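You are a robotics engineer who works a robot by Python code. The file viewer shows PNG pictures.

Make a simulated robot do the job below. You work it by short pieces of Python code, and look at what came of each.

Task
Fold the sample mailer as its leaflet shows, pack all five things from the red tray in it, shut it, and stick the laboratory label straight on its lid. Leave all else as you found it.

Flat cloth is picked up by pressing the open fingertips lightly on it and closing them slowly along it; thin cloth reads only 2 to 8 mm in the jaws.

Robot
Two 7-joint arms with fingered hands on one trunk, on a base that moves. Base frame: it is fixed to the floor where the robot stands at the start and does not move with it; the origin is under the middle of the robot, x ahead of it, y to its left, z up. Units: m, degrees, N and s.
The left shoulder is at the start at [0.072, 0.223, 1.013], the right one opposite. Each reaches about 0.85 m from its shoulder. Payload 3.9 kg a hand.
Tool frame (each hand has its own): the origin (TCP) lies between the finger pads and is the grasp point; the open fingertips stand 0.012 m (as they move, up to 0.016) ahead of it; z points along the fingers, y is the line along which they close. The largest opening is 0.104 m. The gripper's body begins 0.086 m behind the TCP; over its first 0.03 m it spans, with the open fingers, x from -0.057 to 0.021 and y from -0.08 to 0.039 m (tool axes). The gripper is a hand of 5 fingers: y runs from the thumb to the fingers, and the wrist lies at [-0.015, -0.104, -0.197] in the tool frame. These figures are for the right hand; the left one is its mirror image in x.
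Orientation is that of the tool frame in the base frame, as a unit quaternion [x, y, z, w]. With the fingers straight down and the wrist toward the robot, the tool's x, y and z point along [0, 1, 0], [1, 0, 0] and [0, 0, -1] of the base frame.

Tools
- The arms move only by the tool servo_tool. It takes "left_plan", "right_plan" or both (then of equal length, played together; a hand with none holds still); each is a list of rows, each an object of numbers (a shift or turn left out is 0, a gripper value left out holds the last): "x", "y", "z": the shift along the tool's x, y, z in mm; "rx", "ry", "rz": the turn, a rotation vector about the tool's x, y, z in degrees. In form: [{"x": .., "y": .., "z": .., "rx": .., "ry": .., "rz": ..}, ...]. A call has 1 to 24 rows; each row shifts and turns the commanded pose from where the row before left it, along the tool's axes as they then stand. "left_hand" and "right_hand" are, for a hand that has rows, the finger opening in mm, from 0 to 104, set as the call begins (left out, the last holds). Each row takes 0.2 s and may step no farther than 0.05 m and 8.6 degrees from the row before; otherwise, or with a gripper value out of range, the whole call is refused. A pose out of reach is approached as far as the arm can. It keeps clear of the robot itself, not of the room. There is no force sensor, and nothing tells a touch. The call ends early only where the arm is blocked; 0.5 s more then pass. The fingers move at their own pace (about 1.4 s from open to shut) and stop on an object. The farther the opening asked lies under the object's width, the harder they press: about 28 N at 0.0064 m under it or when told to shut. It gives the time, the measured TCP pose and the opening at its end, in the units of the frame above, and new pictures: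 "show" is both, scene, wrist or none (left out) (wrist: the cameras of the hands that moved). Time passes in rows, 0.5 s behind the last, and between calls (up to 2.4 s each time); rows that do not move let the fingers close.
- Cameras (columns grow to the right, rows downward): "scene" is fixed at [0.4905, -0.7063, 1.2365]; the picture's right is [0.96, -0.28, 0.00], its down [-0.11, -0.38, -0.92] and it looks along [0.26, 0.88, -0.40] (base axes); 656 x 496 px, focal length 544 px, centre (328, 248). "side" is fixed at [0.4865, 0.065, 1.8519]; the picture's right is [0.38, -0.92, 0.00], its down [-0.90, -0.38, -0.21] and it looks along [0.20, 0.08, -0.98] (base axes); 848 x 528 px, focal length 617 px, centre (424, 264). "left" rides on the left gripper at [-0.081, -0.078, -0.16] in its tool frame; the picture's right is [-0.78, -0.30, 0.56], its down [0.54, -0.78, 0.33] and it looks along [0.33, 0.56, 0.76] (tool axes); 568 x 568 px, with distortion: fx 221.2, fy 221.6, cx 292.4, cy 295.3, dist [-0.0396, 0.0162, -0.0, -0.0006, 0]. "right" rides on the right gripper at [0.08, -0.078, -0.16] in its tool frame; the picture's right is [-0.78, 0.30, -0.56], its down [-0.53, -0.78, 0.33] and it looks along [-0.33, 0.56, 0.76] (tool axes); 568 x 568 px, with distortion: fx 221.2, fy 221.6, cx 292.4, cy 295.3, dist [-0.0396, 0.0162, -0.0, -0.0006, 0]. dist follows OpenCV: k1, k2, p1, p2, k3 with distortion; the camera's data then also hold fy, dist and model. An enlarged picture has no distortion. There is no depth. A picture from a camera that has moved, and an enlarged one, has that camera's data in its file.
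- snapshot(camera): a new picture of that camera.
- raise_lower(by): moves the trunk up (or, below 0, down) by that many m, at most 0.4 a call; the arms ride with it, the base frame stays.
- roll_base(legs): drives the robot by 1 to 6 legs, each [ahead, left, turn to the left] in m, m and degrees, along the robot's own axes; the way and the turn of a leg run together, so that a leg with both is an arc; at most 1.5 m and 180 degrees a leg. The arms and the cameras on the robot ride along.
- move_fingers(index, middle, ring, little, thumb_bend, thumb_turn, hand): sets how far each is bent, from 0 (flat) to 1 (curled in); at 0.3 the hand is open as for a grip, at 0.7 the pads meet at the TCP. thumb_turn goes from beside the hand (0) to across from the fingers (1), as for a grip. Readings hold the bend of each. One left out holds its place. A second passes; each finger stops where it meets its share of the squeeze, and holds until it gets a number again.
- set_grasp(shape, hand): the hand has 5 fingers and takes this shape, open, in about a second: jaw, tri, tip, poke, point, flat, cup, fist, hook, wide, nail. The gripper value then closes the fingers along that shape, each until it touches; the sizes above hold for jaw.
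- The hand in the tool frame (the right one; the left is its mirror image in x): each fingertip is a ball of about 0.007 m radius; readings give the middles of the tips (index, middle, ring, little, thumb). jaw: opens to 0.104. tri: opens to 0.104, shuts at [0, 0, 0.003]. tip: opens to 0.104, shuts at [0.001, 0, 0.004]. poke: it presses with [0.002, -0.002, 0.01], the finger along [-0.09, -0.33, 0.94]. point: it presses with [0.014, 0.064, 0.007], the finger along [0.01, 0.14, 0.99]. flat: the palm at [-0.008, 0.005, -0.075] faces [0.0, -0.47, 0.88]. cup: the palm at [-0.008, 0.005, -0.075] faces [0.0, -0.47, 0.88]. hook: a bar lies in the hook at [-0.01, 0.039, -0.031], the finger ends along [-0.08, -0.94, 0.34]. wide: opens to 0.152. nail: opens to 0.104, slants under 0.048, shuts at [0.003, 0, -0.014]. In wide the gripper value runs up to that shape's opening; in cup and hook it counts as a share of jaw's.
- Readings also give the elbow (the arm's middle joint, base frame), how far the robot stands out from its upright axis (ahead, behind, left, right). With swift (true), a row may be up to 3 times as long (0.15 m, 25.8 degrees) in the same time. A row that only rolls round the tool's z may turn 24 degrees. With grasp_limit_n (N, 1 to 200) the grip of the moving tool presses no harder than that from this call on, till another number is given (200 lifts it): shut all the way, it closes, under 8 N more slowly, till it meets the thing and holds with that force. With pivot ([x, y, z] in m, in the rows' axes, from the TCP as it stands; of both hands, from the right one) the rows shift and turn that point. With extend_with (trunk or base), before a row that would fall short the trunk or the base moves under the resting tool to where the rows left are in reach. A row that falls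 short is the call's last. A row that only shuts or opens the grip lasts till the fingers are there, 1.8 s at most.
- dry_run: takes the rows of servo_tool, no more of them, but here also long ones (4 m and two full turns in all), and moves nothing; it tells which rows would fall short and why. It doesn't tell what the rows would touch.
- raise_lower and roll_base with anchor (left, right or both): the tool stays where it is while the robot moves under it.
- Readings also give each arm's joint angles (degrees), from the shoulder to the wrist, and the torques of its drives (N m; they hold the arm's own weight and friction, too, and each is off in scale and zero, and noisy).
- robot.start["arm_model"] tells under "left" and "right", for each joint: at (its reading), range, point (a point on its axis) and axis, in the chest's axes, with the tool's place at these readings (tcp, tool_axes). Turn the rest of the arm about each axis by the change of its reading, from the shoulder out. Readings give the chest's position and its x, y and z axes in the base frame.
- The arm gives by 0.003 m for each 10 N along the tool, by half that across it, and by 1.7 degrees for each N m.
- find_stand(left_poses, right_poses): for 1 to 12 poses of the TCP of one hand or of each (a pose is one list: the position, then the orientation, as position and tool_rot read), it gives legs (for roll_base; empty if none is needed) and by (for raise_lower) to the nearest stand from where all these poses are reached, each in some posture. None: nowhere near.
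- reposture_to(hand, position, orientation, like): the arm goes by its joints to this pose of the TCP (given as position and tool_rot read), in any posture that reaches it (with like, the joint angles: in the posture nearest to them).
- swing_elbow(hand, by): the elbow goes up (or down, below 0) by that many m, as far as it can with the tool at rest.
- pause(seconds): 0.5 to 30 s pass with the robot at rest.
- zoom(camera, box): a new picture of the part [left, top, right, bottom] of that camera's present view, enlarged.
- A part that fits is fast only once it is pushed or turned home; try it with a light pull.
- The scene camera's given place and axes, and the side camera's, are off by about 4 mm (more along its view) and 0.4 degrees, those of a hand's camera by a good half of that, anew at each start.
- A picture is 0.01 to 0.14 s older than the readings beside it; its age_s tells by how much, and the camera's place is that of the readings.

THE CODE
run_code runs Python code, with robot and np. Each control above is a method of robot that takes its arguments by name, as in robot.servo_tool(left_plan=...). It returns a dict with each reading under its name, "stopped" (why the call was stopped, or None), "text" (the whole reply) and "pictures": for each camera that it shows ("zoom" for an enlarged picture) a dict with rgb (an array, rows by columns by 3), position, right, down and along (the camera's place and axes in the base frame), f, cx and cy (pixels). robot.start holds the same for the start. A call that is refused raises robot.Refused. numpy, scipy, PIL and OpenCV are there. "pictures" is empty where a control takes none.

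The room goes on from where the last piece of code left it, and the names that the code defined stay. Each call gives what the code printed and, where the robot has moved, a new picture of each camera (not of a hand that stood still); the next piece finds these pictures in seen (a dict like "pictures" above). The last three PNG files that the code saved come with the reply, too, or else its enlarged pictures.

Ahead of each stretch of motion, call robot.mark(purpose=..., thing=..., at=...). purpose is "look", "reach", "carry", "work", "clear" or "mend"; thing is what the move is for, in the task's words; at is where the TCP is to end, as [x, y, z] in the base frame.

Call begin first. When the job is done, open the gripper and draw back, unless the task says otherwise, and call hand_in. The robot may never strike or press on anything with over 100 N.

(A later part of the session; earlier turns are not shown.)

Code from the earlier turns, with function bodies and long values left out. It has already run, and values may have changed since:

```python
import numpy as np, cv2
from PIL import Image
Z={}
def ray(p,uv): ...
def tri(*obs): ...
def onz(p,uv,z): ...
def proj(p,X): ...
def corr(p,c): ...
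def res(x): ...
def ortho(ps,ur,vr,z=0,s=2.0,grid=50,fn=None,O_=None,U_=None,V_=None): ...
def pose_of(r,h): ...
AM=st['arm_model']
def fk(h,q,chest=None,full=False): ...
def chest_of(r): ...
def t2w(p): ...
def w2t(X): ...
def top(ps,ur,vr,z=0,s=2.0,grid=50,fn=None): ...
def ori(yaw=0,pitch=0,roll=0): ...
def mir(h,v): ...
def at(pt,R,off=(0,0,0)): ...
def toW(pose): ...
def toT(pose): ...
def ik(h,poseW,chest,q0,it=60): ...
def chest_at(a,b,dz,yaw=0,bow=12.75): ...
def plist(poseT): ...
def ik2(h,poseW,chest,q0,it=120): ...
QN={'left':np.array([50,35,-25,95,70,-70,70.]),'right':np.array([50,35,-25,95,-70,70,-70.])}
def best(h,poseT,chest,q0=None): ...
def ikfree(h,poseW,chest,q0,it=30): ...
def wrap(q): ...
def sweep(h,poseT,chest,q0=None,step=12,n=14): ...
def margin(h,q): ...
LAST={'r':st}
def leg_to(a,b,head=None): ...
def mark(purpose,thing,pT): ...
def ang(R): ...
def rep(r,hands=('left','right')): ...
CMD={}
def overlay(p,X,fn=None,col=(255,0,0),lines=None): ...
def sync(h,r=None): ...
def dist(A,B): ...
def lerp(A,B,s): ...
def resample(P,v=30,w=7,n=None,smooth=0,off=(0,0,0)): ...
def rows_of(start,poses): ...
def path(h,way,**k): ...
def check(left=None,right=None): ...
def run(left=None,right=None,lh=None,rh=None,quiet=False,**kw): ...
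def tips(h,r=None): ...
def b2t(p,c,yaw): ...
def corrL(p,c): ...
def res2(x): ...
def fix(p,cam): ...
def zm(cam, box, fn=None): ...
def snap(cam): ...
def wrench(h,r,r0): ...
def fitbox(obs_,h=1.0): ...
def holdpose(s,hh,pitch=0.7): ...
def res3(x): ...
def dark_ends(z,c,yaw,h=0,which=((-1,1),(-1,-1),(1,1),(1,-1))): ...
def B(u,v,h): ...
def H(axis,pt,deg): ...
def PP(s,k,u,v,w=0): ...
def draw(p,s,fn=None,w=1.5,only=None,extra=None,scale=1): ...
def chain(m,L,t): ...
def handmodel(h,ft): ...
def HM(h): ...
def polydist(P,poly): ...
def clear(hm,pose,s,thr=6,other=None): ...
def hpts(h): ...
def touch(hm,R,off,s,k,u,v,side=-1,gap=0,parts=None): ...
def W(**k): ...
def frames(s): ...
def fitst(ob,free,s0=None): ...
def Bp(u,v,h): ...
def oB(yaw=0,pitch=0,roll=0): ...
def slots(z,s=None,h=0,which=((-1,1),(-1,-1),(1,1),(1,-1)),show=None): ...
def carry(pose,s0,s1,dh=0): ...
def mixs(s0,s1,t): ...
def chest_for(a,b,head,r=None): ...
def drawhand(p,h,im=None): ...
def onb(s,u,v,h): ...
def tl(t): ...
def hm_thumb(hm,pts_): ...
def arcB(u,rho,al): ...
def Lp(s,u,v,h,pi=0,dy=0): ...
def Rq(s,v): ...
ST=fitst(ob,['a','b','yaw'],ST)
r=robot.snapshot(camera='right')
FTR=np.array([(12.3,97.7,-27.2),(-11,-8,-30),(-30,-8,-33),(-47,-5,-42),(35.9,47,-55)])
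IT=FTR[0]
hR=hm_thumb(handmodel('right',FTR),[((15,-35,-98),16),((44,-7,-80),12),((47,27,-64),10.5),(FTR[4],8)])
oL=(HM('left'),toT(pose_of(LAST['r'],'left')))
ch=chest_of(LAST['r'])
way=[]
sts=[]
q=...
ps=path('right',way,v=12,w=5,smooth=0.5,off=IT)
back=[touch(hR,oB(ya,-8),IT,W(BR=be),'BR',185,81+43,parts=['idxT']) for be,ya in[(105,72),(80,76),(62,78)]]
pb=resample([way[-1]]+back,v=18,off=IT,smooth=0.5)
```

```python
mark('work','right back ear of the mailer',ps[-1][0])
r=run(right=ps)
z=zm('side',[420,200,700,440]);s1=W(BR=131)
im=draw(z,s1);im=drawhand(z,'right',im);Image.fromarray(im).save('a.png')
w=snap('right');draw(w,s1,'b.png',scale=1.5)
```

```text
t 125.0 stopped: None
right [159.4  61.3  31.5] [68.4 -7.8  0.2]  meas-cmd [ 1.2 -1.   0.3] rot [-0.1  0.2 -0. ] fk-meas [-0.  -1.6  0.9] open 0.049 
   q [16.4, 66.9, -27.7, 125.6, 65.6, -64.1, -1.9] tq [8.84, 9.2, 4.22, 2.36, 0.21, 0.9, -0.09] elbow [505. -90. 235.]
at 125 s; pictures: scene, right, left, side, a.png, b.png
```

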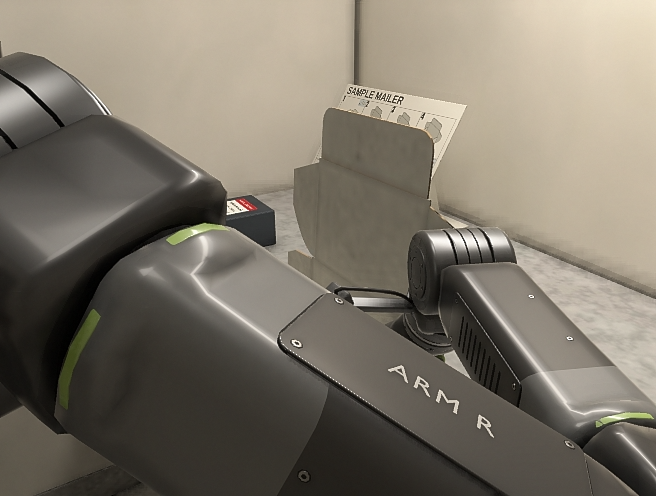

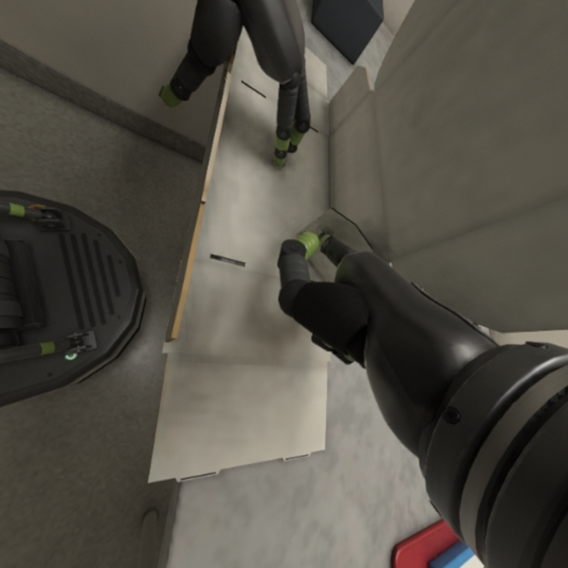

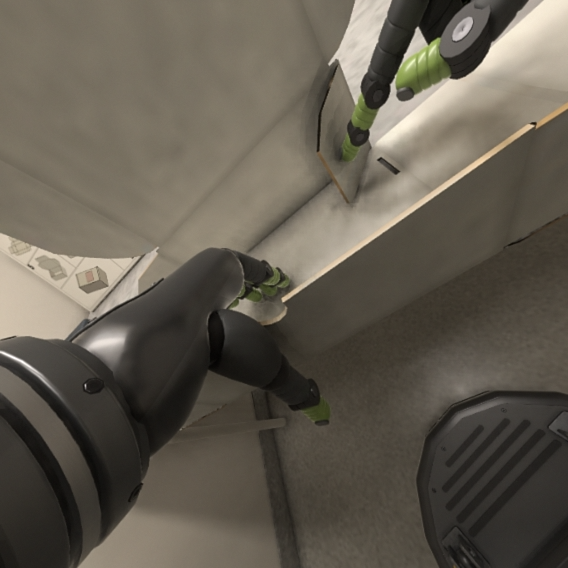

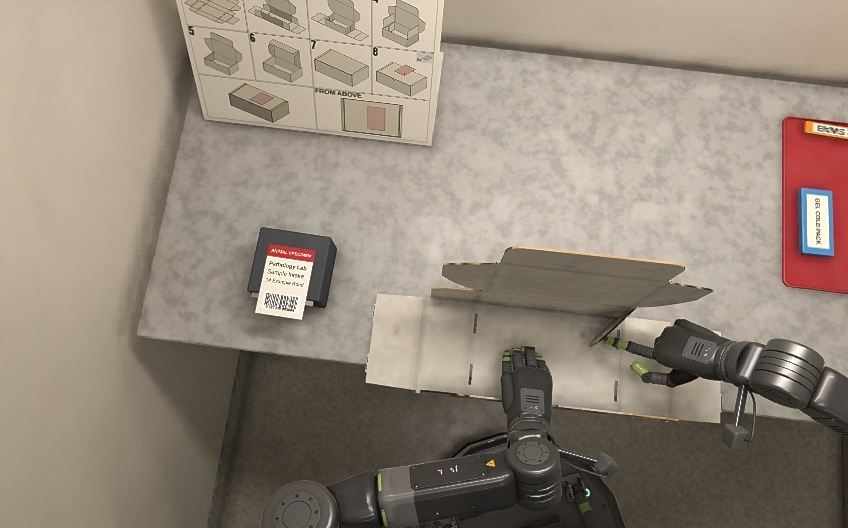

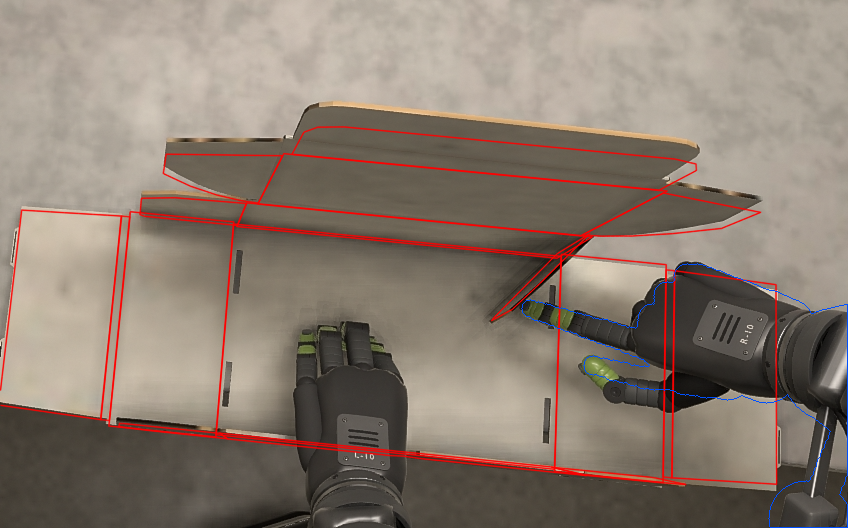

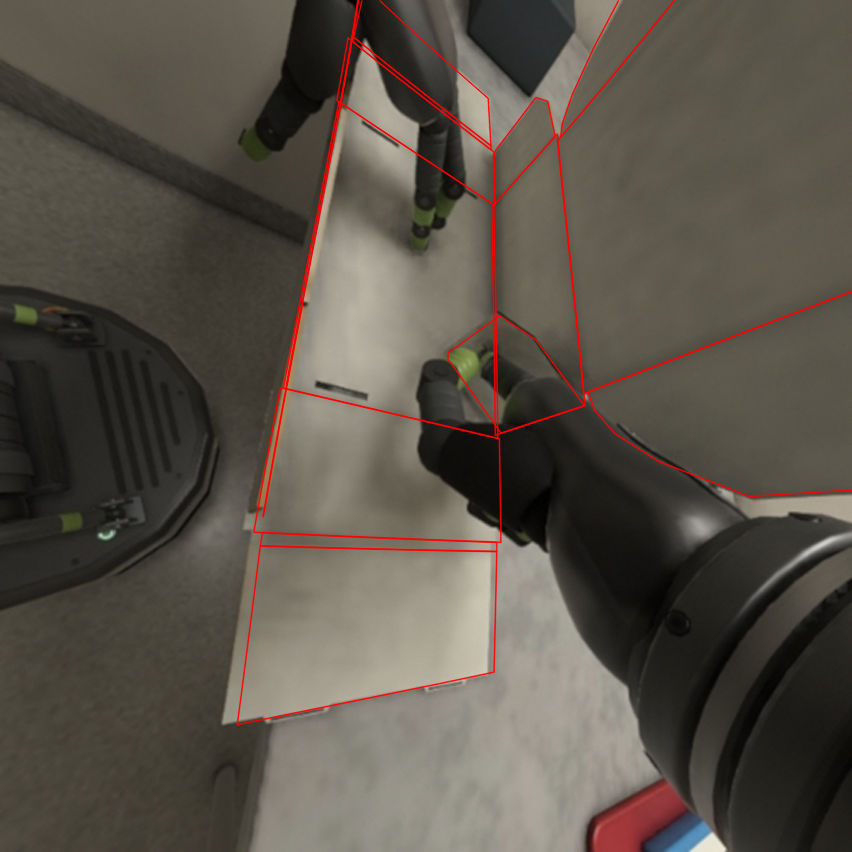

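```python
z=zm('side',[420,270,660,420]);ob=slots(z);print(len(ob))
s1=fitst(ob,['a','b','yaw'])
print(np.round(tips('left'),1)); print(np.round(tips('right'),1))
print(LAST['r']['robot x, y, heading'], LAST['r'].keys())
print(AM['right']['range']); print(QN)
print(hR[0].shape, IT)
```

```text
3
{'a': -30.9, 'b': 51.5, 'yaw': 0.7} res mm [0.7 0.5 0.6]
[[-51.2  47.3   7.8]
 [-67.4  49.    6.8]
 [-84.8  49.7  11. ]
 [-99.4  45.7  28.4]
 [-56.1 -71.7   8. ]]
[[ 61.1  87.2  44.4]
 [162.4  71.2  89.5]
 [169.2  83.2  95.8]
 [174.7  97.3  99.9]
 [ 97.6  48.2  79.8]]
[0.2526, -0.2896, 39.2] dict_keys(['stopped', 'text', 'clock', 'left_position', 'left_tool_rot', 'left_opening', 'left_shape', 'left_bend', 'left_fingertips', 'left_joint angles', 'left_joint torques', 'left_elbow', 'right_position', 'right_tool_rot', 'right_opening', 'right_shape', 'right_bend', 'right_fingertips', 'right_joint angles', 'right_joint torques', 'right_elbow', "right joints allow a turn about the tool's z of", 'trunk travel left (down, up)', 'robot x, y, heading', 'stands out', 'chest position', 'chest axes', 'pictures'])
[[-66.0, 170.0], [-23.0, 147.0], [-147.0, 147.0], [2.0, 144.0], [-164.0, 164.0], [-115.0, 115.0], [-172.0, 172.0]]
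{'left': array([ 50.,  35., -25.,  95.,  70., -70.,  70.]), 'right': array([ 50.,  35., -25.,  95.,  70., -70.,  70.])}
(159, 4) [ 12.3  97.7 -27.2]
at 125 s; pictures: 265_zoom.png
```

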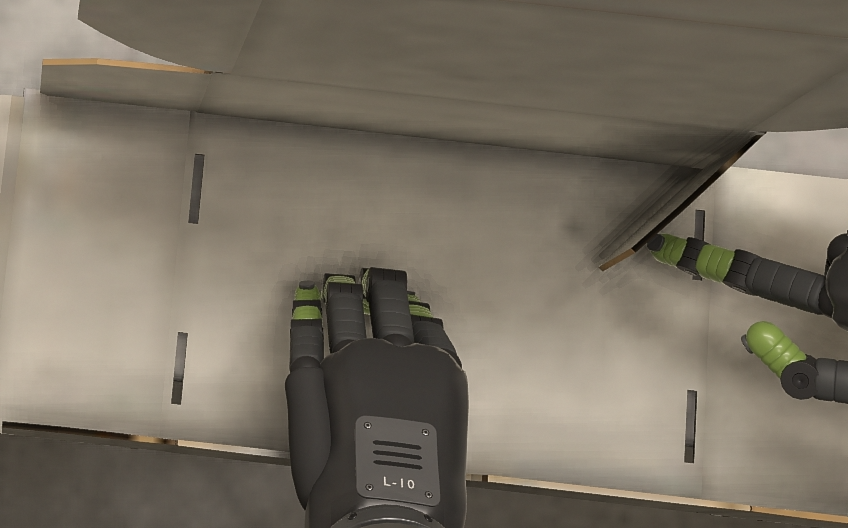

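```python
ST.update(s1); ST['BR']=87
def fear(th,rho=60,h=42,g=1,gap=0):
    t=np.radians(th);return onb(ST,g*(125+rho*np.cos(t)+(8.5+gap)*np.sin(t)),-81+rho*np.sin(t)-(8.5+gap)*np.cos(t)-3,h)
def jawtips(g,h='right'):
    k=g/104.;zz=4*4*k*(1-k)
    T=np.array([[6,7,4],[-11,7,4],[-27,8,0],[-42,10,-12],[0,-8,3.]])*(1-k)+np.array([[6,59,3],[-11,59,4],[-28,60,0],[-43,57,-19],[0,-60,2.]])*k
    T[:,2]+=zz
    if h=='left': T[:,0]*=-1
    return T
def hjaw(g,h='right'): return handmodel(h,jawtips(g,h))
EAR=[(th,at(fear(th),oB(75+30*th/130,-8),IT)) for th in (0,20,45,70,90,110,130)]
for th,p in EAR: print(th,np.round(p[0]),clear(hR,p,W(FR=th),8,(HM('left'),CMD['left'])))
def sidept(th,rho,v,g=1,gap=0):
    t=np.radians(th);return onb(ST,g*(128.2+rho*np.cos(t)+(8.5+gap)*np.sin(t)),v,-1.5+rho*np.sin(t)-(8.5+gap)*np.cos(t))
LIFT=[(th,at(sidept(th,60,v),oB(y,pi),IT)) for th,v,y,pi in ((0,-64,35,32),(20,-62,38,32),(45,-55,45,30),(70,-48,55,28),(90,-45,65,28))]
for th,p in LIFT: print('lift',th,np.round(p[0]),clear(hR,p,W(FR=88,SR=th),8,(HM('left'),CMD['left'])))
def rollpose(pi,g,ht=30,v=-8,ut=136.7,sg=1):
    h='right' if sg>0 else 'left'
    return at(onb(ST,sg*ut,v,ht),oB(90*sg,pi),jawtips(g,h)[4])
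def panel_angle(pose,g,h='right',s0=None):
    k='R' if h=='right' else 'L';hm=hjaw(g,h);S,N=hm;C_=pose[0]+S[:,:3]@pose[1].T
    ft=pose[0]+pose[1]@jawtips(g,h)[1]
    for ang_ in np.arange(182,-1,-1):
        s=dict(s0 or ST);s.update({'S'+k:90,'I'+k:ang_});f=frames(s)['I'+k];P=(ft-f[:3,3])@f[:3,:3]
        if P[2]>-8.5: continue
        if P[2]>-12: 
            best_=(ang_,abs(P[0])-216);break
    else: return None
    return best_
for pi,g in ((60,90),(45,80),(30,65),(15,45),(0,28),(-5,8)):
    p=rollpose(pi,g);ft=p[0]+p[1]@jawtips(g)[1];fb=ft-onb(ST,0,0,0)
    rho=np.hypot(fb[0]-125,fb[2]-80);phi=np.degrees(np.arctan2(125-fb[0],fb[2]-80))%360+np.degrees(np.arcsin(8.5/rho))
    print('roll',pi,g,np.round(p[0]),'rho %.0f phi %.0f'%(rho,phi),clear(hjaw(g),p,W(FR=90,BR=90,SR=90,IR=min(phi,180)),6,(HM('left'),CMD['left'])))
key=[EAR[0][1],EAR[-1][1],LIFT[0][1],LIFT[-1][1],rollpose(60,90),rollpose(30,65),rollpose(-5,8)]
for a,b,hd in ((-15,-450,0),(-15,-480,0),(30,-470,10),(60,-470,15),(0,-420,10),(-60,-430,0),(80,-480,20),(60,-500,0)):
    ch=chest_for(a,b,hd);print((a,b,hd),'L',best('left',CMD['left'],ch)[0],[best('right',p,ch)[0] for p in key])
```

```text
0 [256. -52.  29.] ['FR:idxT 1']
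20 [255. -23.  29.] ['FR:idxT 1']
45 [244.  11.  29.] ['FR:idxT 1']
70 [223.  38.  29.] ['FR:idxT 0']
90 [201.  52.  29.] ['FR:idxT 0']
110 [178.  59.  29.] ['FR:idxT -0']
130 [156.  59.  29.] ['BR:litP 6', 'FR:idxT -1']
lift 0 [208. -59. -85.] ['SR:idxM -1', 'GR:idxM 3', 'IR:idxM 7', 'table:idxT 3']
lift 20 [210. -54. -64.] ['SR:idxT -0', 'GR:idxM 6']
lift 45 [206. -42. -37.] ['SR:idxT -0', 'table:litM 5']
lift 70 [194. -26. -18.] ['SR:idxT -0', 'table:ringM 1']
lift 90 [178. -11. -11.] ['FR:idxT 2', 'SR:idxT -0', 'table:midM 3']
roll 60 90 [83. 45. 78.] rho 58 phi 55 ['FR:thT 3', 'SR:thT -0', 'IR:midT -5']
roll 45 80 [75. 45. 68.] rho 59 phi 83 ['FR:thT 3', 'SR:thT -0', 'IR:midT -4']
roll 30 65 [74. 45. 56.] rho 60 phi 109 ['FR:thT 3', 'SR:thT -0', 'IR:midT -4']
roll 15 45 [78. 45. 44.] rho 59 phi 136 ['FR:thT 3', 'SR:thT -0', 'IR:midT -4']
roll 0 28 [84. 45. 36.] rho 60 phi 157 ['FR:thT 3', 'SR:thT -0', 'GR:thP 4', 'IR:midT -3']
roll -5 8 [94. 45. 33.] rho 54 phi 177 ['BR:midT 3', 'FR:idxT 3', 'SR:thT -0', 'GR:thP 6', 'IR:midT -3']
(-15, -450, 0) L 29 [38, 37, 40, 49, 29, 43, 44]
(-15, -480, 0) L 33 [44, 35, 44, 56, 25, 41, 43]
(30, -470, 10) L 37 [32, 38, 35, 43, 35, 48, 46]
(60, -470, 15) L 40 [26, 40, 32, 38, 39, 52, 47]
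(0, -420, 10) L 30 [23, 39, 31, 35, 35, 50, 45]
(-60, -430, 0) L 26 [37, 36, 41, 49, 26, 41, 43]
(80, -480, 20) L 41 [24, 40, 30, 36, 41, 54, 47]
(60, -500, 0) L 37 [46, 35, 43, 56, 30, 40, 38]
at 125 s; pictures: none, as the robot has not moved
```

```python
mark('clear','right back ear of the mailer',pb[3][0])
r=run(right=pb[:4],quiet=True)
mark('reach','right front ear of the mailer',EAR[0][1][0])
r=robot.roll_base(legs=[leg_to(-20,-480,0)],anchor='left');rep(r);sync('right')
print(np.round(tips('right')-onb(ST,0,0,0)), np.round(tips('left'),1))
z=zm('side',[420,270,660,420]);ob=slots(z);s1=fitst(ob,['a','b','yaw'])
z=zm('side',[420,200,700,440]);draw(z,s1,'a.png')
p=snap('scene');draw(p,s1,'b.png',scale=1.5)
```

```text
t 130.2 stopped: None
left [-56.1  -9.7   9.6] [-0.1  1.6  0.1]  meas-cmd [-1.1  0.3  6.6] rot [ 1.6  0.1 -0.1] fk-meas [-1.1 -1.   1.4] open 0.0978 
   q [64.5, 26.3, -86.2, 106.8, 25.1, -83.1, 83.0] tq [11.82, -0.46, 4.03, 1.56, 0.23, 0.14, 0.07] elbow [-369. -190.  220.]
right [ 306.3 -143.2   31.6] [54.2 -7.7 -0.3]  meas-cmd [ 8.950e+01 -2.186e+02  1.000e-01] rot [  0.4   0.1 -23.6] fk-meas [-0.6 -1.1  1.6] open 0.049 
   q [9.1, 79.6, -23.6, 120.3, 83.7, -53.7, -24.6] tq [8.57, 10.9, 4.41, 1.63, 0.27, 0.48, -0.1] elbow [ 527. -431.  295.]
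[[ 248. -145.   45.]
 [ 342. -186.   90.]
 [ 352. -176.   96.]
 [ 361. -164.  100.]
 [ 274. -193.   80.]] [[-50.7  47.6   8.4]
 [-66.4  49.4   6. ]
 [-84.3  50.1  11.6]
 [-99.   46.1  28.9]
 [-56.5 -70.5   6.2]]
{'a': -30.7, 'b': 51.6, 'yaw': 0.7} res mm [0.8 0.8 0.3 0.6]
at 132 s; pictures: scene, right, side, a.png, b.png
```

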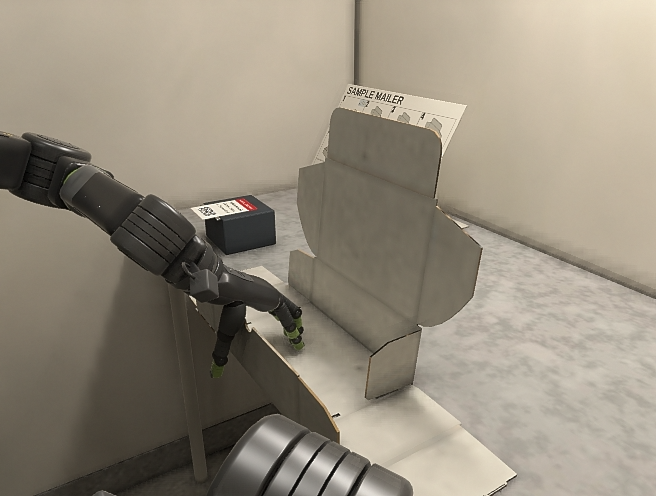

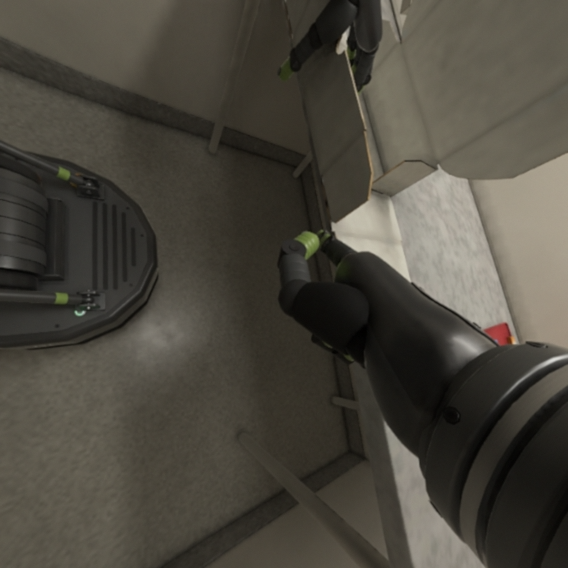

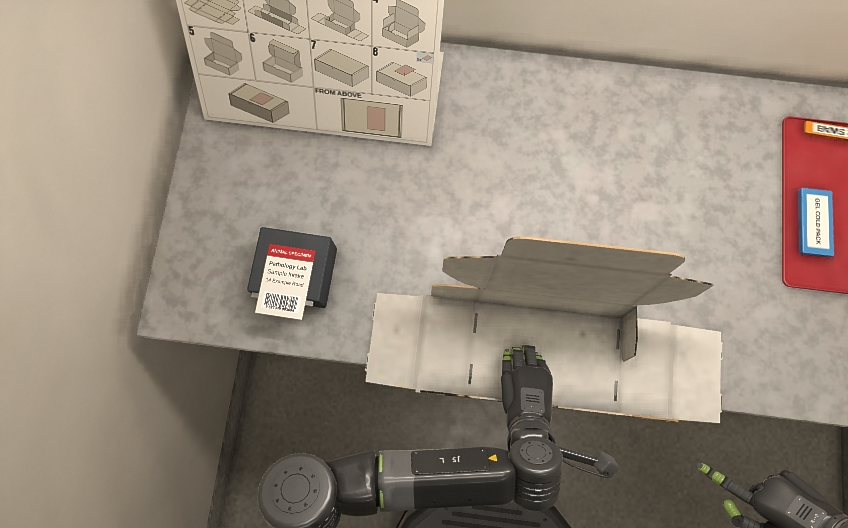

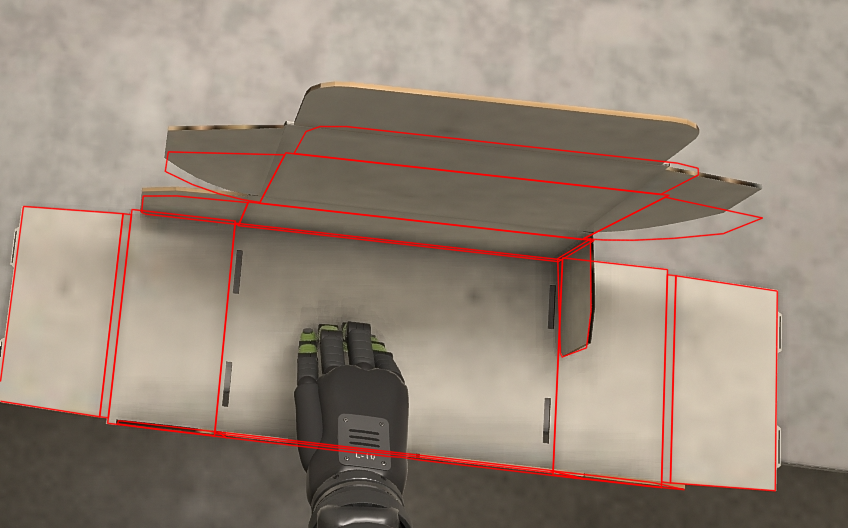

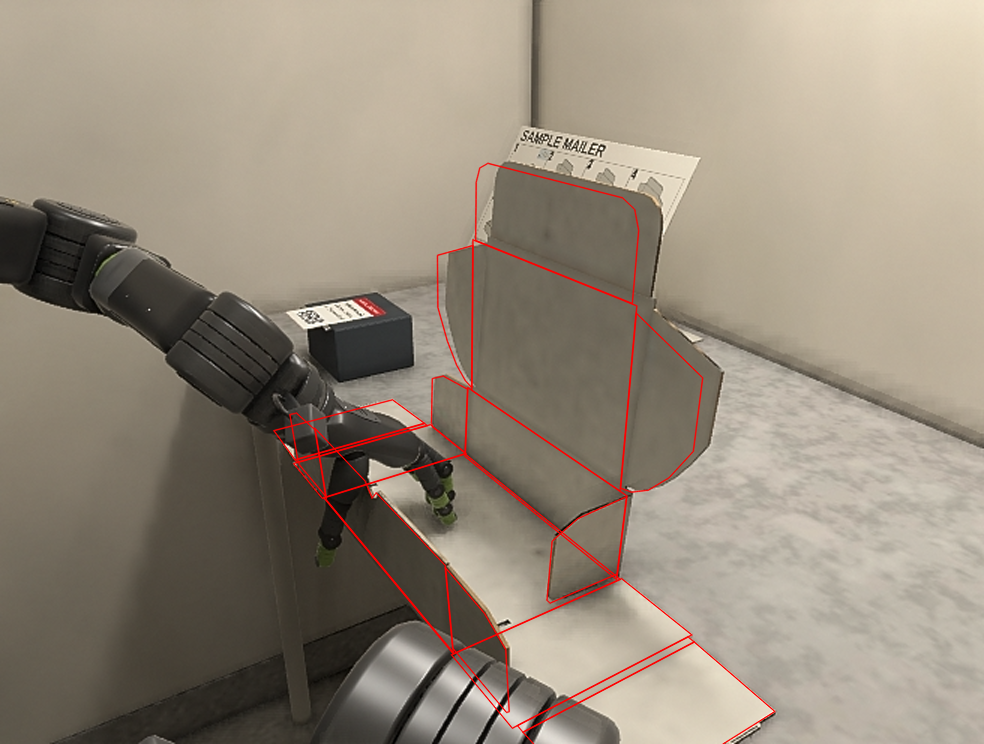

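```python
ST.update(s1);ST.update(B=85,L=-2)
way=[at(fear(0,gap=10),oB(72,-8),IT)]+[at(fear(th),oB(75+30*th/130,-8),IT) for th in (0,15,30,45,60,75,90,105,120,132)]
ps=path('right',way,v=[30,16]+[15]*9,smooth=0.4,off=IT)
check(right=ps)
for p in ps[:5]: print(np.round(p[0]+p[1]@IT-onb(ST,0,0,0)),clear(hR,p,ST,8))
print(len(ps))
mark('work','right front ear of the mailer',ps[-1][0])
r=run(right=ps)
z=zm('side',[420,240,700,460]);s1=W(FR=131)
im=draw(z,s1);im=drawhand(z,'right',im);Image.fromarray(im).save('a.png')
```

```text
right every row is in reach
right 
[ 226. -129.   44.] []
[ 203. -113.   43.] []
[187. -96.  42.] ['FR:idxT 7']
[186. -81.  42.] ['FR:idxT -8']
[184. -67.  42.] ['FR:idxM 3']
13
t 136.3 stopped: None
right [154.2  58.9  28.9] [ 1.063e+02 -8.100e+00  1.000e-01]  meas-cmd [0.2 0.3 0.2] rot [-0.1 -0.1  0.1] fk-meas [-0.3 -2.3 -1.1] open 0.049 
   q [60.6, 23.4, -46.5, 60.7, 78.8, -94.0, -80.4] tq [19.87, 1.36, 3.05, 3.38, 0.75, 0.11, -0.11] elbow [ 323. -191.  210.]
at 136 s; pictures: scene, right, left, side, a.png
```

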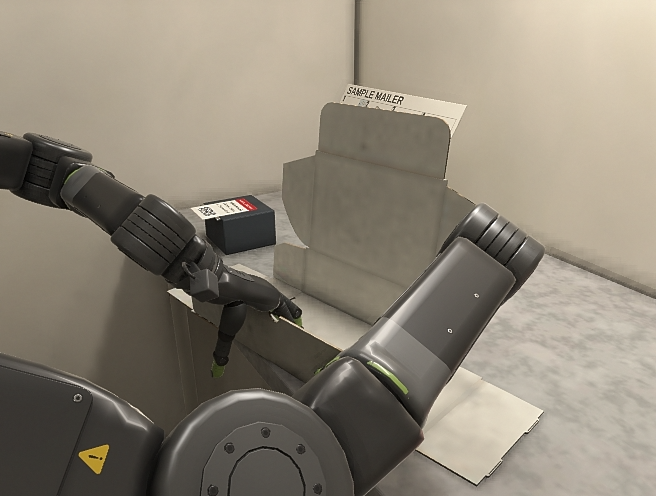

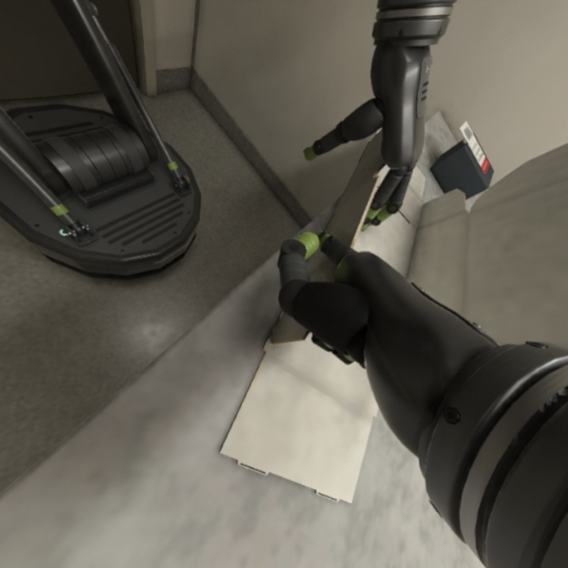

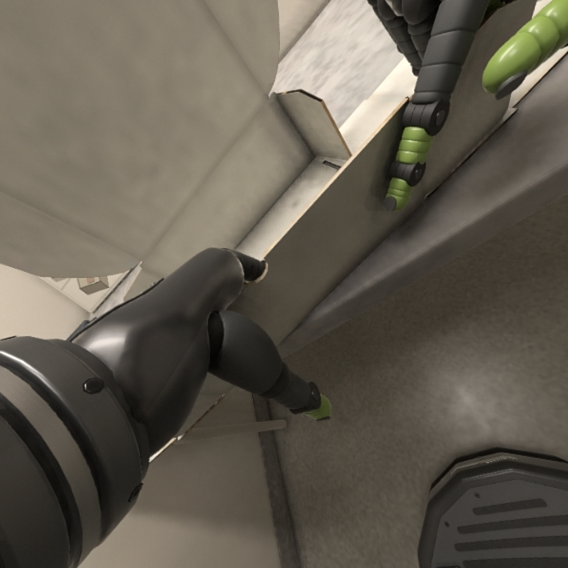

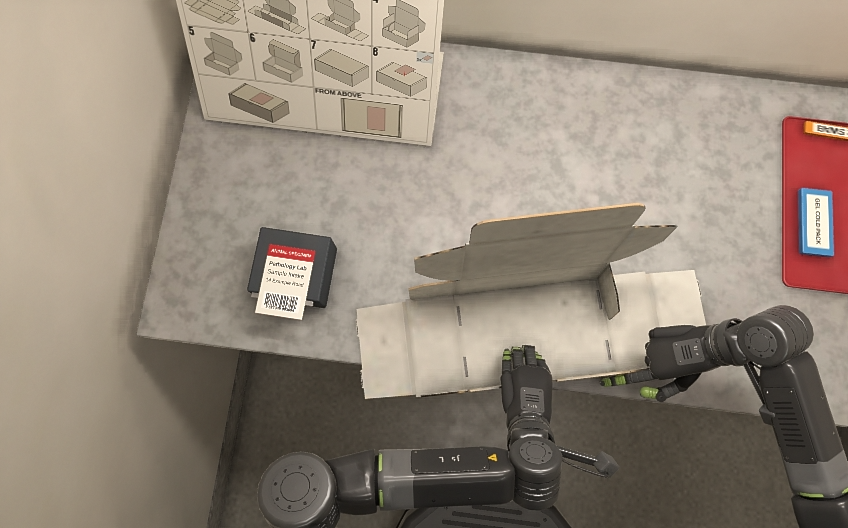

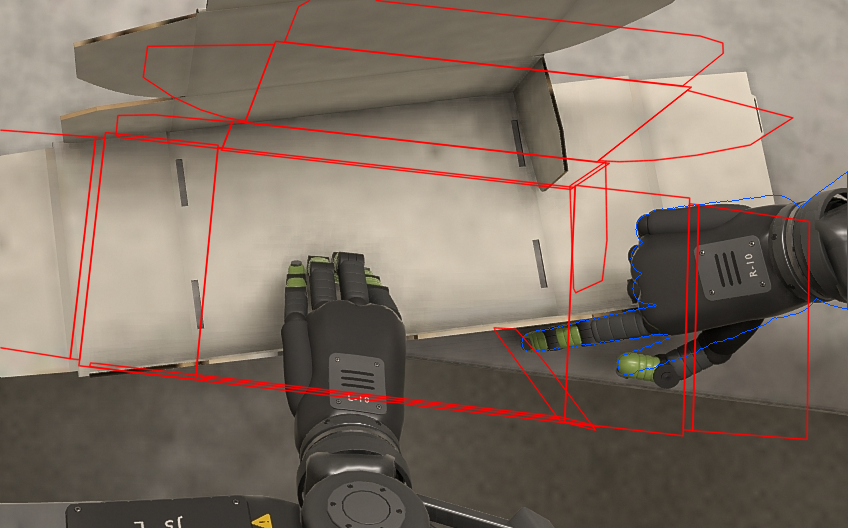

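```python
print(LAST['r']['text'][:1500])
z=zm('side',[420,240,700,460])
s0=fitst([(z,(181,182),'base',(-121.5,43,0.7)),(z,(197,304),'base',(-121.5,-43,0.7)),(z,(518,143),'base',(121.5,43,0.7)),(z,(539,264),'base',(121.5,-43,0.7))],['a','b','yaw'],W(yaw=13))
s1=fitst(slots(z,s0),['a','b','yaw'],s0)
draw(z,s1,'a.png')
w=snap('left');draw(w,s1,'b.png',scale=1.5)
rep(LAST['r'])
print(robot.dry_run(left_plan=[{'z':0.0}])['text'])
```

```text
clock: 136.3
left_position: [0.5655, -0.0895, 0.8128]
left_tool_rot: [0.605, 0.796, 0.013, 0.008]
left_opening: 0.1024
left_shape: jaw
left_bend: [0.3, 0.3, 0.3, 0.31, 0.3, 0.97]
left_fingertips: [[-0.0053, 0.0572, 0.0028], [0.0107, 0.0599, 0.0041], [0.0283, 0.0597, -0.0002], [0.043, 0.0562, -0.0176], [-0.0007, -0.0594, 0.0026]]
left_joint angles: [64.5, 26.3, -86.3, 107.1, 24.8, -83.3, 83.2]
left_joint torques: [14.09, 0.03, 6.18, 2.37, -0.44, -0.01, 0.03]
left_elbow: [0.3074, 0.1636, 1.0234]
right_position: [0.6867, -0.2747, 0.8324]
right_tool_rot: [-0.273, 0.96, -0.068, 0.018]
right_opening: 0.049
right_shape: fingers
right_bend: [0.0, 1.0, 1.0, 1.0, 1.0, 0.37]
right_fingertips: [[0.0121, 0.0983, -0.0265], [-0.0101, -0.007, -0.0576], [-0.0238, -0.0098, -0.0636], [-0.0389, -0.0103, -0.0677], [0.0351, 0.0456, -0.0549]]
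right_joint angles: [60.6, 23.4, -46.5, 60.7, 78.8, -94.0, -80.4]
right_joint torques: [19.87, 1.36, 3.05, 3.38, 0.75, 0.11, -0.11]
right_elbow: [0.4906, -0.5041, 1.0133]
right joints allow a turn about the tool's z of: [200.0, -60.0]
trunk travel left (down, up): [-0.28, 0.111]
robot x, y, heading: [0.1218, -0.2546, 15.3]
stands out: [0.629, 0.378, 0.41, 0.419]
chest position: [0.1075, -0.2573, 1.1648]
chest axes: [[0.9636, 0.263, -0.0476], [-0.2633, 0.9647, 0.0004], [0.046, 0.0122, 0.9989]]
{'a': -53.9, 'b': 89.7, 'yaw': 13.7} res mm [0.7 0.5 0.8 0.5]
{'a': -53.5, 'b': 89.7, 'yaw': 13.8} res mm [0.7 0.6 0.4 0.6]
t 136.3 stopped: None
left [-56.6  -8.5   9.3] [0.1 1.7 0.2]  meas-cmd [-1.6  1.5  6.3] rot [1.7 0.2 0.1] fk-meas [-0.3 -1.3  0.1] open 0.1024 
   q [64.5, 26.3, -86.3, 107.1, 24.8, -83.3, 83.2] tq [14.09, 0.03, 6.18, 2.37, -0.44, -0.01, 0.03] elbow [-369. -190.  220.]
right [154.2  58.9  28.9] [ 1.063e+02 -8.100e+00  1.000e-01]  meas-cmd [0.2 0.3 0.2] rot [-0.1 -0.1  0.1] fk-meas [-0.3 -2.3 -1.1] open 0.049 
   q [60.6, 23.4, -46.5, 60.7, 78.8, -94.0, -80.4] tq [19.87, 1.36, 3.05, 3.38, 0.75, 0.11, -0.11] elbow [ 323. -191.  210.]
every row is in reach
left fingertips at the last pose, as now bent (base frame): [[0.624, -0.081, 0.811], [0.622, -0.064, 0.81], [0.617, -0.047, 0.814], [0.609, -0.034, 0.832], [0.51, -0.106, 0.809]]
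at 136 s; pictures: scene, side, a.png, b.png
```

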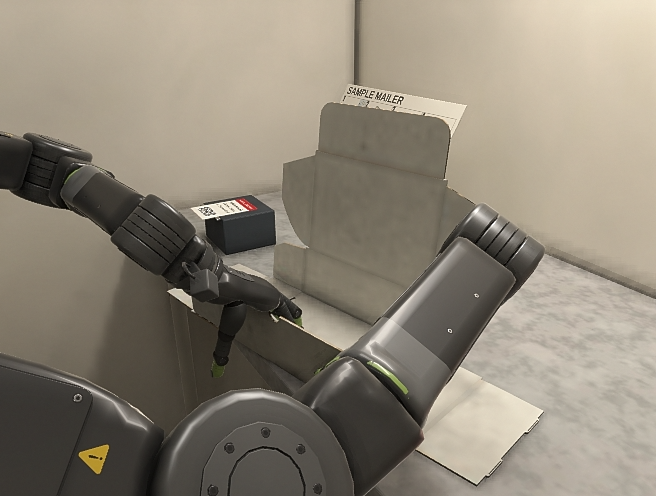

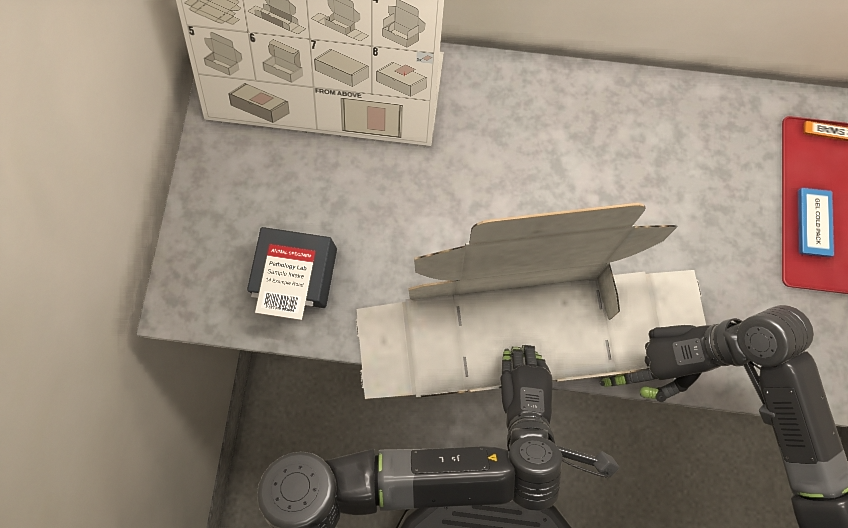

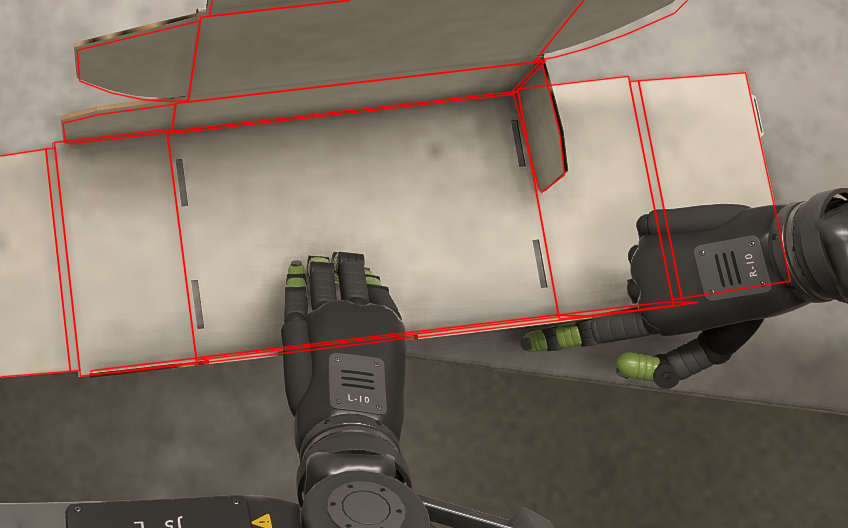

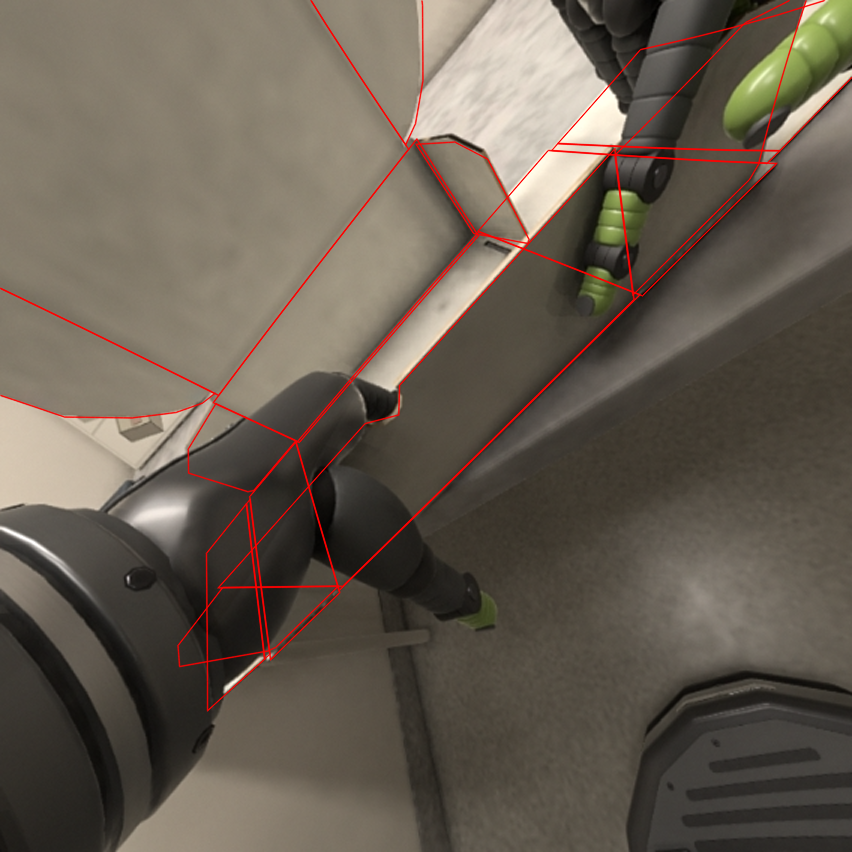

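```python
ST.update(s1);ST.update(F=87)
r0=LAST['r'];sync('left')
pl0=(np.array([CMD['left'][0][0],CMD['left'][0][1],1.0]),ori(0,0))
tp=CMD['right'][0]+CMD['right'][1]@IT
def tob(p,s=None):
    f=frames(s or ST)['base'];return (np.array(p)-f[:3,3])@f[:3,:3]+[0,0,-1.5]
print(tob(tp))
way=[at(onb(ST,110,-104,42),oB(84,-8),IT),at(fear(0,gap=10),oB(66,-8),IT)]
ps=path('right',way,v=28,smooth=0.4,off=IT)
arc=[at(fear(th),oB(66+20*th/130,-8),IT) for th in (0,15,30,45,60,75,90,105,120,132)]
for th,p in zip((0,15,30,45,60,75,90,105,120,132),arc): print(th,clear(hR,p,W(FR=th),6,(HM('left'),CMD['left'])))
for p in ps: print(clear(hR,p,ST,8))
check(right=ps+arc)
pl=path('left',[pl0],n=2)
mark('mend','right front ear of the mailer',ps[-1][0])
r=run(left=pl,right=ps)
print(wrench('left',r,r0),np.round(tips('left'),1))
z=zm('side',[420,240,700,460]);s1=fitst(slots(z),['a','b','yaw']);draw(z,s1,'a.png')
```

```text
[ 94.16823574 -96.06928555  42.        ]
0 ['FR:idxT 1']
15 ['FR:idxT 1']
30 ['FR:idxT 1']
45 ['FR:idxT 1']
60 ['FR:idxT 0']
75 ['FR:idxT 0']
90 ['FR:idxT 0']
105 ['FR:idxT -0']
120 ['FR:idxT -0']
132 ['FR:idxT -1']
['FR:midP -10']
['FR:midP -1']
[]
[]
right every row is in reach
right 
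t 138.4 stopped: None
left [-55.5  -5.8   9.6] [0.2 1.7 0. ]  meas-cmd [1.2 2.7 8.6] rot [1.7 0.  0.2] fk-meas [ 0.5 -2.1  2. ] open 0.1024 
   q [64.3, 26.1, -86.0, 106.4, 24.8, -82.9, 82.9] tq [8.03, 0.0, 1.88, 0.03, 1.16, 0.28, 0.01] elbow [-366. -185.  217.]
right [253.5  28.5  29.3] [79.9 -8.   0. ]  meas-cmd [ 1.8 -0.1  0.6] rot [-0.  -0.   0.1] fk-meas [ 0.2 -0.8  2.2] open 0.049 
   q [50.0, 40.6, -39.0, 77.2, 79.9, -85.5, -59.8] tq [16.65, 4.38, 3.55, 3.05, 0.55, 0.38, -0.1] elbow [ 411. -256.  200.]
[  3.1   2.7 -15.6] [[-50.4  51.5   8.5]
 [-66.3  51.2   6.5]
 [-84.   53.8  11.6]
 [-98.7  49.7  28.9]
 [-54.5 -65.1   5.2]]
{'a': -53.5, 'b': 89.8, 'yaw': 13.8} res mm [0.6 0.6 0.5 0.5]
at 138 s; pictures: scene, right, side, a.png
```

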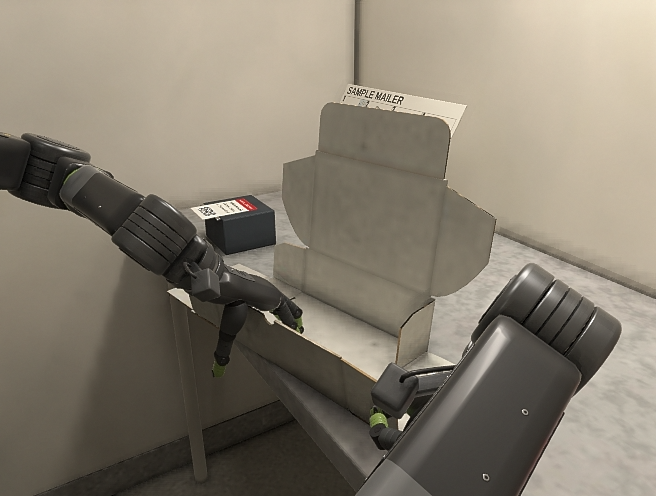

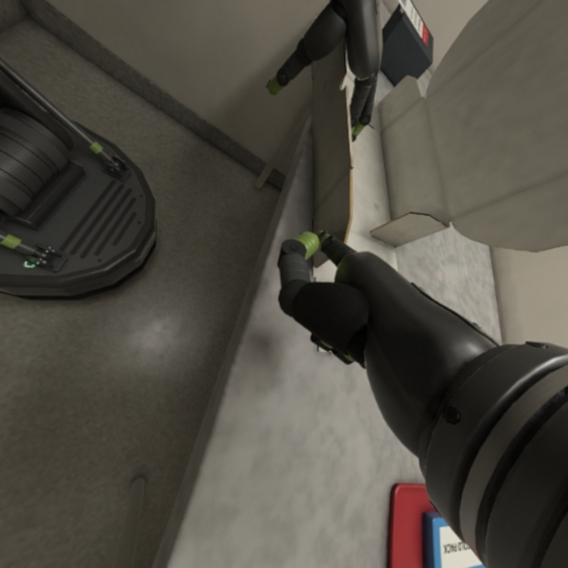

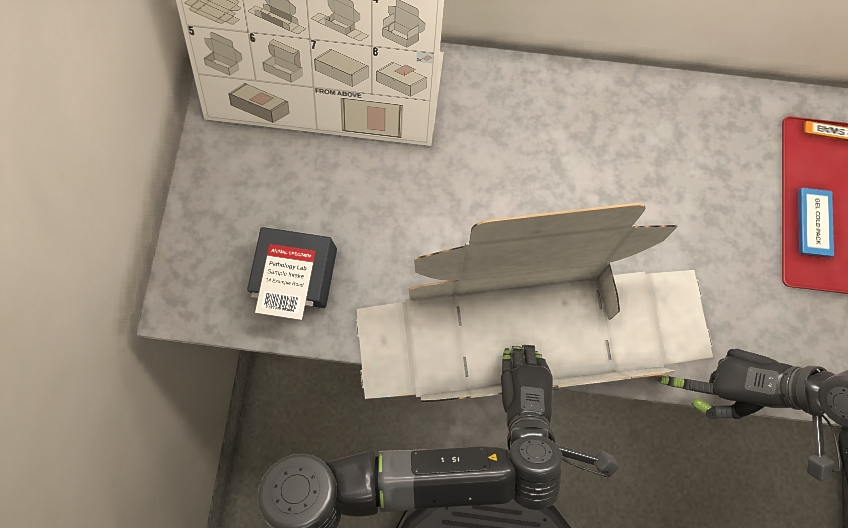

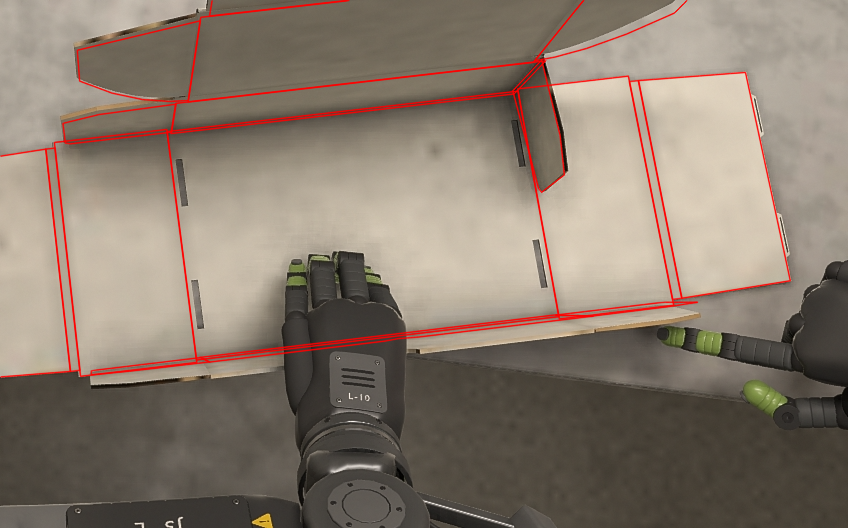

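```python
ST.update(s1);ST.update(F=81)
def fear(th,rho=58,h=44,g=1,gap=0):
    t=np.radians(th);dv=-4-5*th/130
    return onb(ST,g*(125+rho*np.cos(t)+(8.5+gap)*np.sin(t)),-81+rho*np.sin(t)-(8.5+gap)*np.cos(t)+dv,h)
arc=[at(fear(th),oB(66+20*th/130,-8),IT) for th in (0,15,30,45,60,75,90,105,120,132)]
ps=path('right',arc,v=[9]+[14]*9,off=IT)
pl=[(CMD['left'][0]+[0,0,-3],CMD['left'][1])]
mark('work','right front ear of the mailer',ps[-1][0])
r=run(left=pl,right=ps[:5])
print(wrench('left',r,r0),np.round(tips('left'),1))
z=zm('side',[420,240,700,460]);s1=fitst(slots(z),['a','b','yaw']);draw(z,s1,'a.png')
```

```text
t 140.7 stopped: None
left [-55.7  -6.9   7.4] [ 0.5  2.2 -0.1]  meas-cmd [1.  1.6 9.4] rot [ 2.2 -0.1  0.5] fk-meas [ 1.  -1.3  3.3] open 0.1023 
   q [64.0, 26.1, -86.1, 106.5, 24.0, -82.8, 83.3] tq [7.15, 0.89, 1.46, -1.25, 1.36, 0.4, -0.05] elbow [-365. -189.  217.]
right [221.1  94.7  30.3] [88.2 -7.9 -0.1]  meas-cmd [ 1.1  1.3 -0.4] rot [0.1 0.1 0.3] fk-meas [ 0.2 -1.7  2.9] open 0.0485 
   q [62.4, 26.8, -43.1, 52.1, 77.6, -88.4, -75.6] tq [20.49, 1.68, 2.56, 3.24, 0.8, 0.34, -0.04] elbow [ 341. -191.  224.]
[  3.    5.2 -19.2] [[-50.8  50.4   6.8]
 [-67.6  51.6   5.4]
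 [-84.5  52.5   9.9]
 [-99.1  48.3  27.1]
 [-54.5 -66.1   2.5]]
{'a': -53.6, 'b': 89.9, 'yaw': 13.9} res mm [0.5 0.6 0.6 0.5]
at 141 s; pictures: scene, right, side, a.png
```

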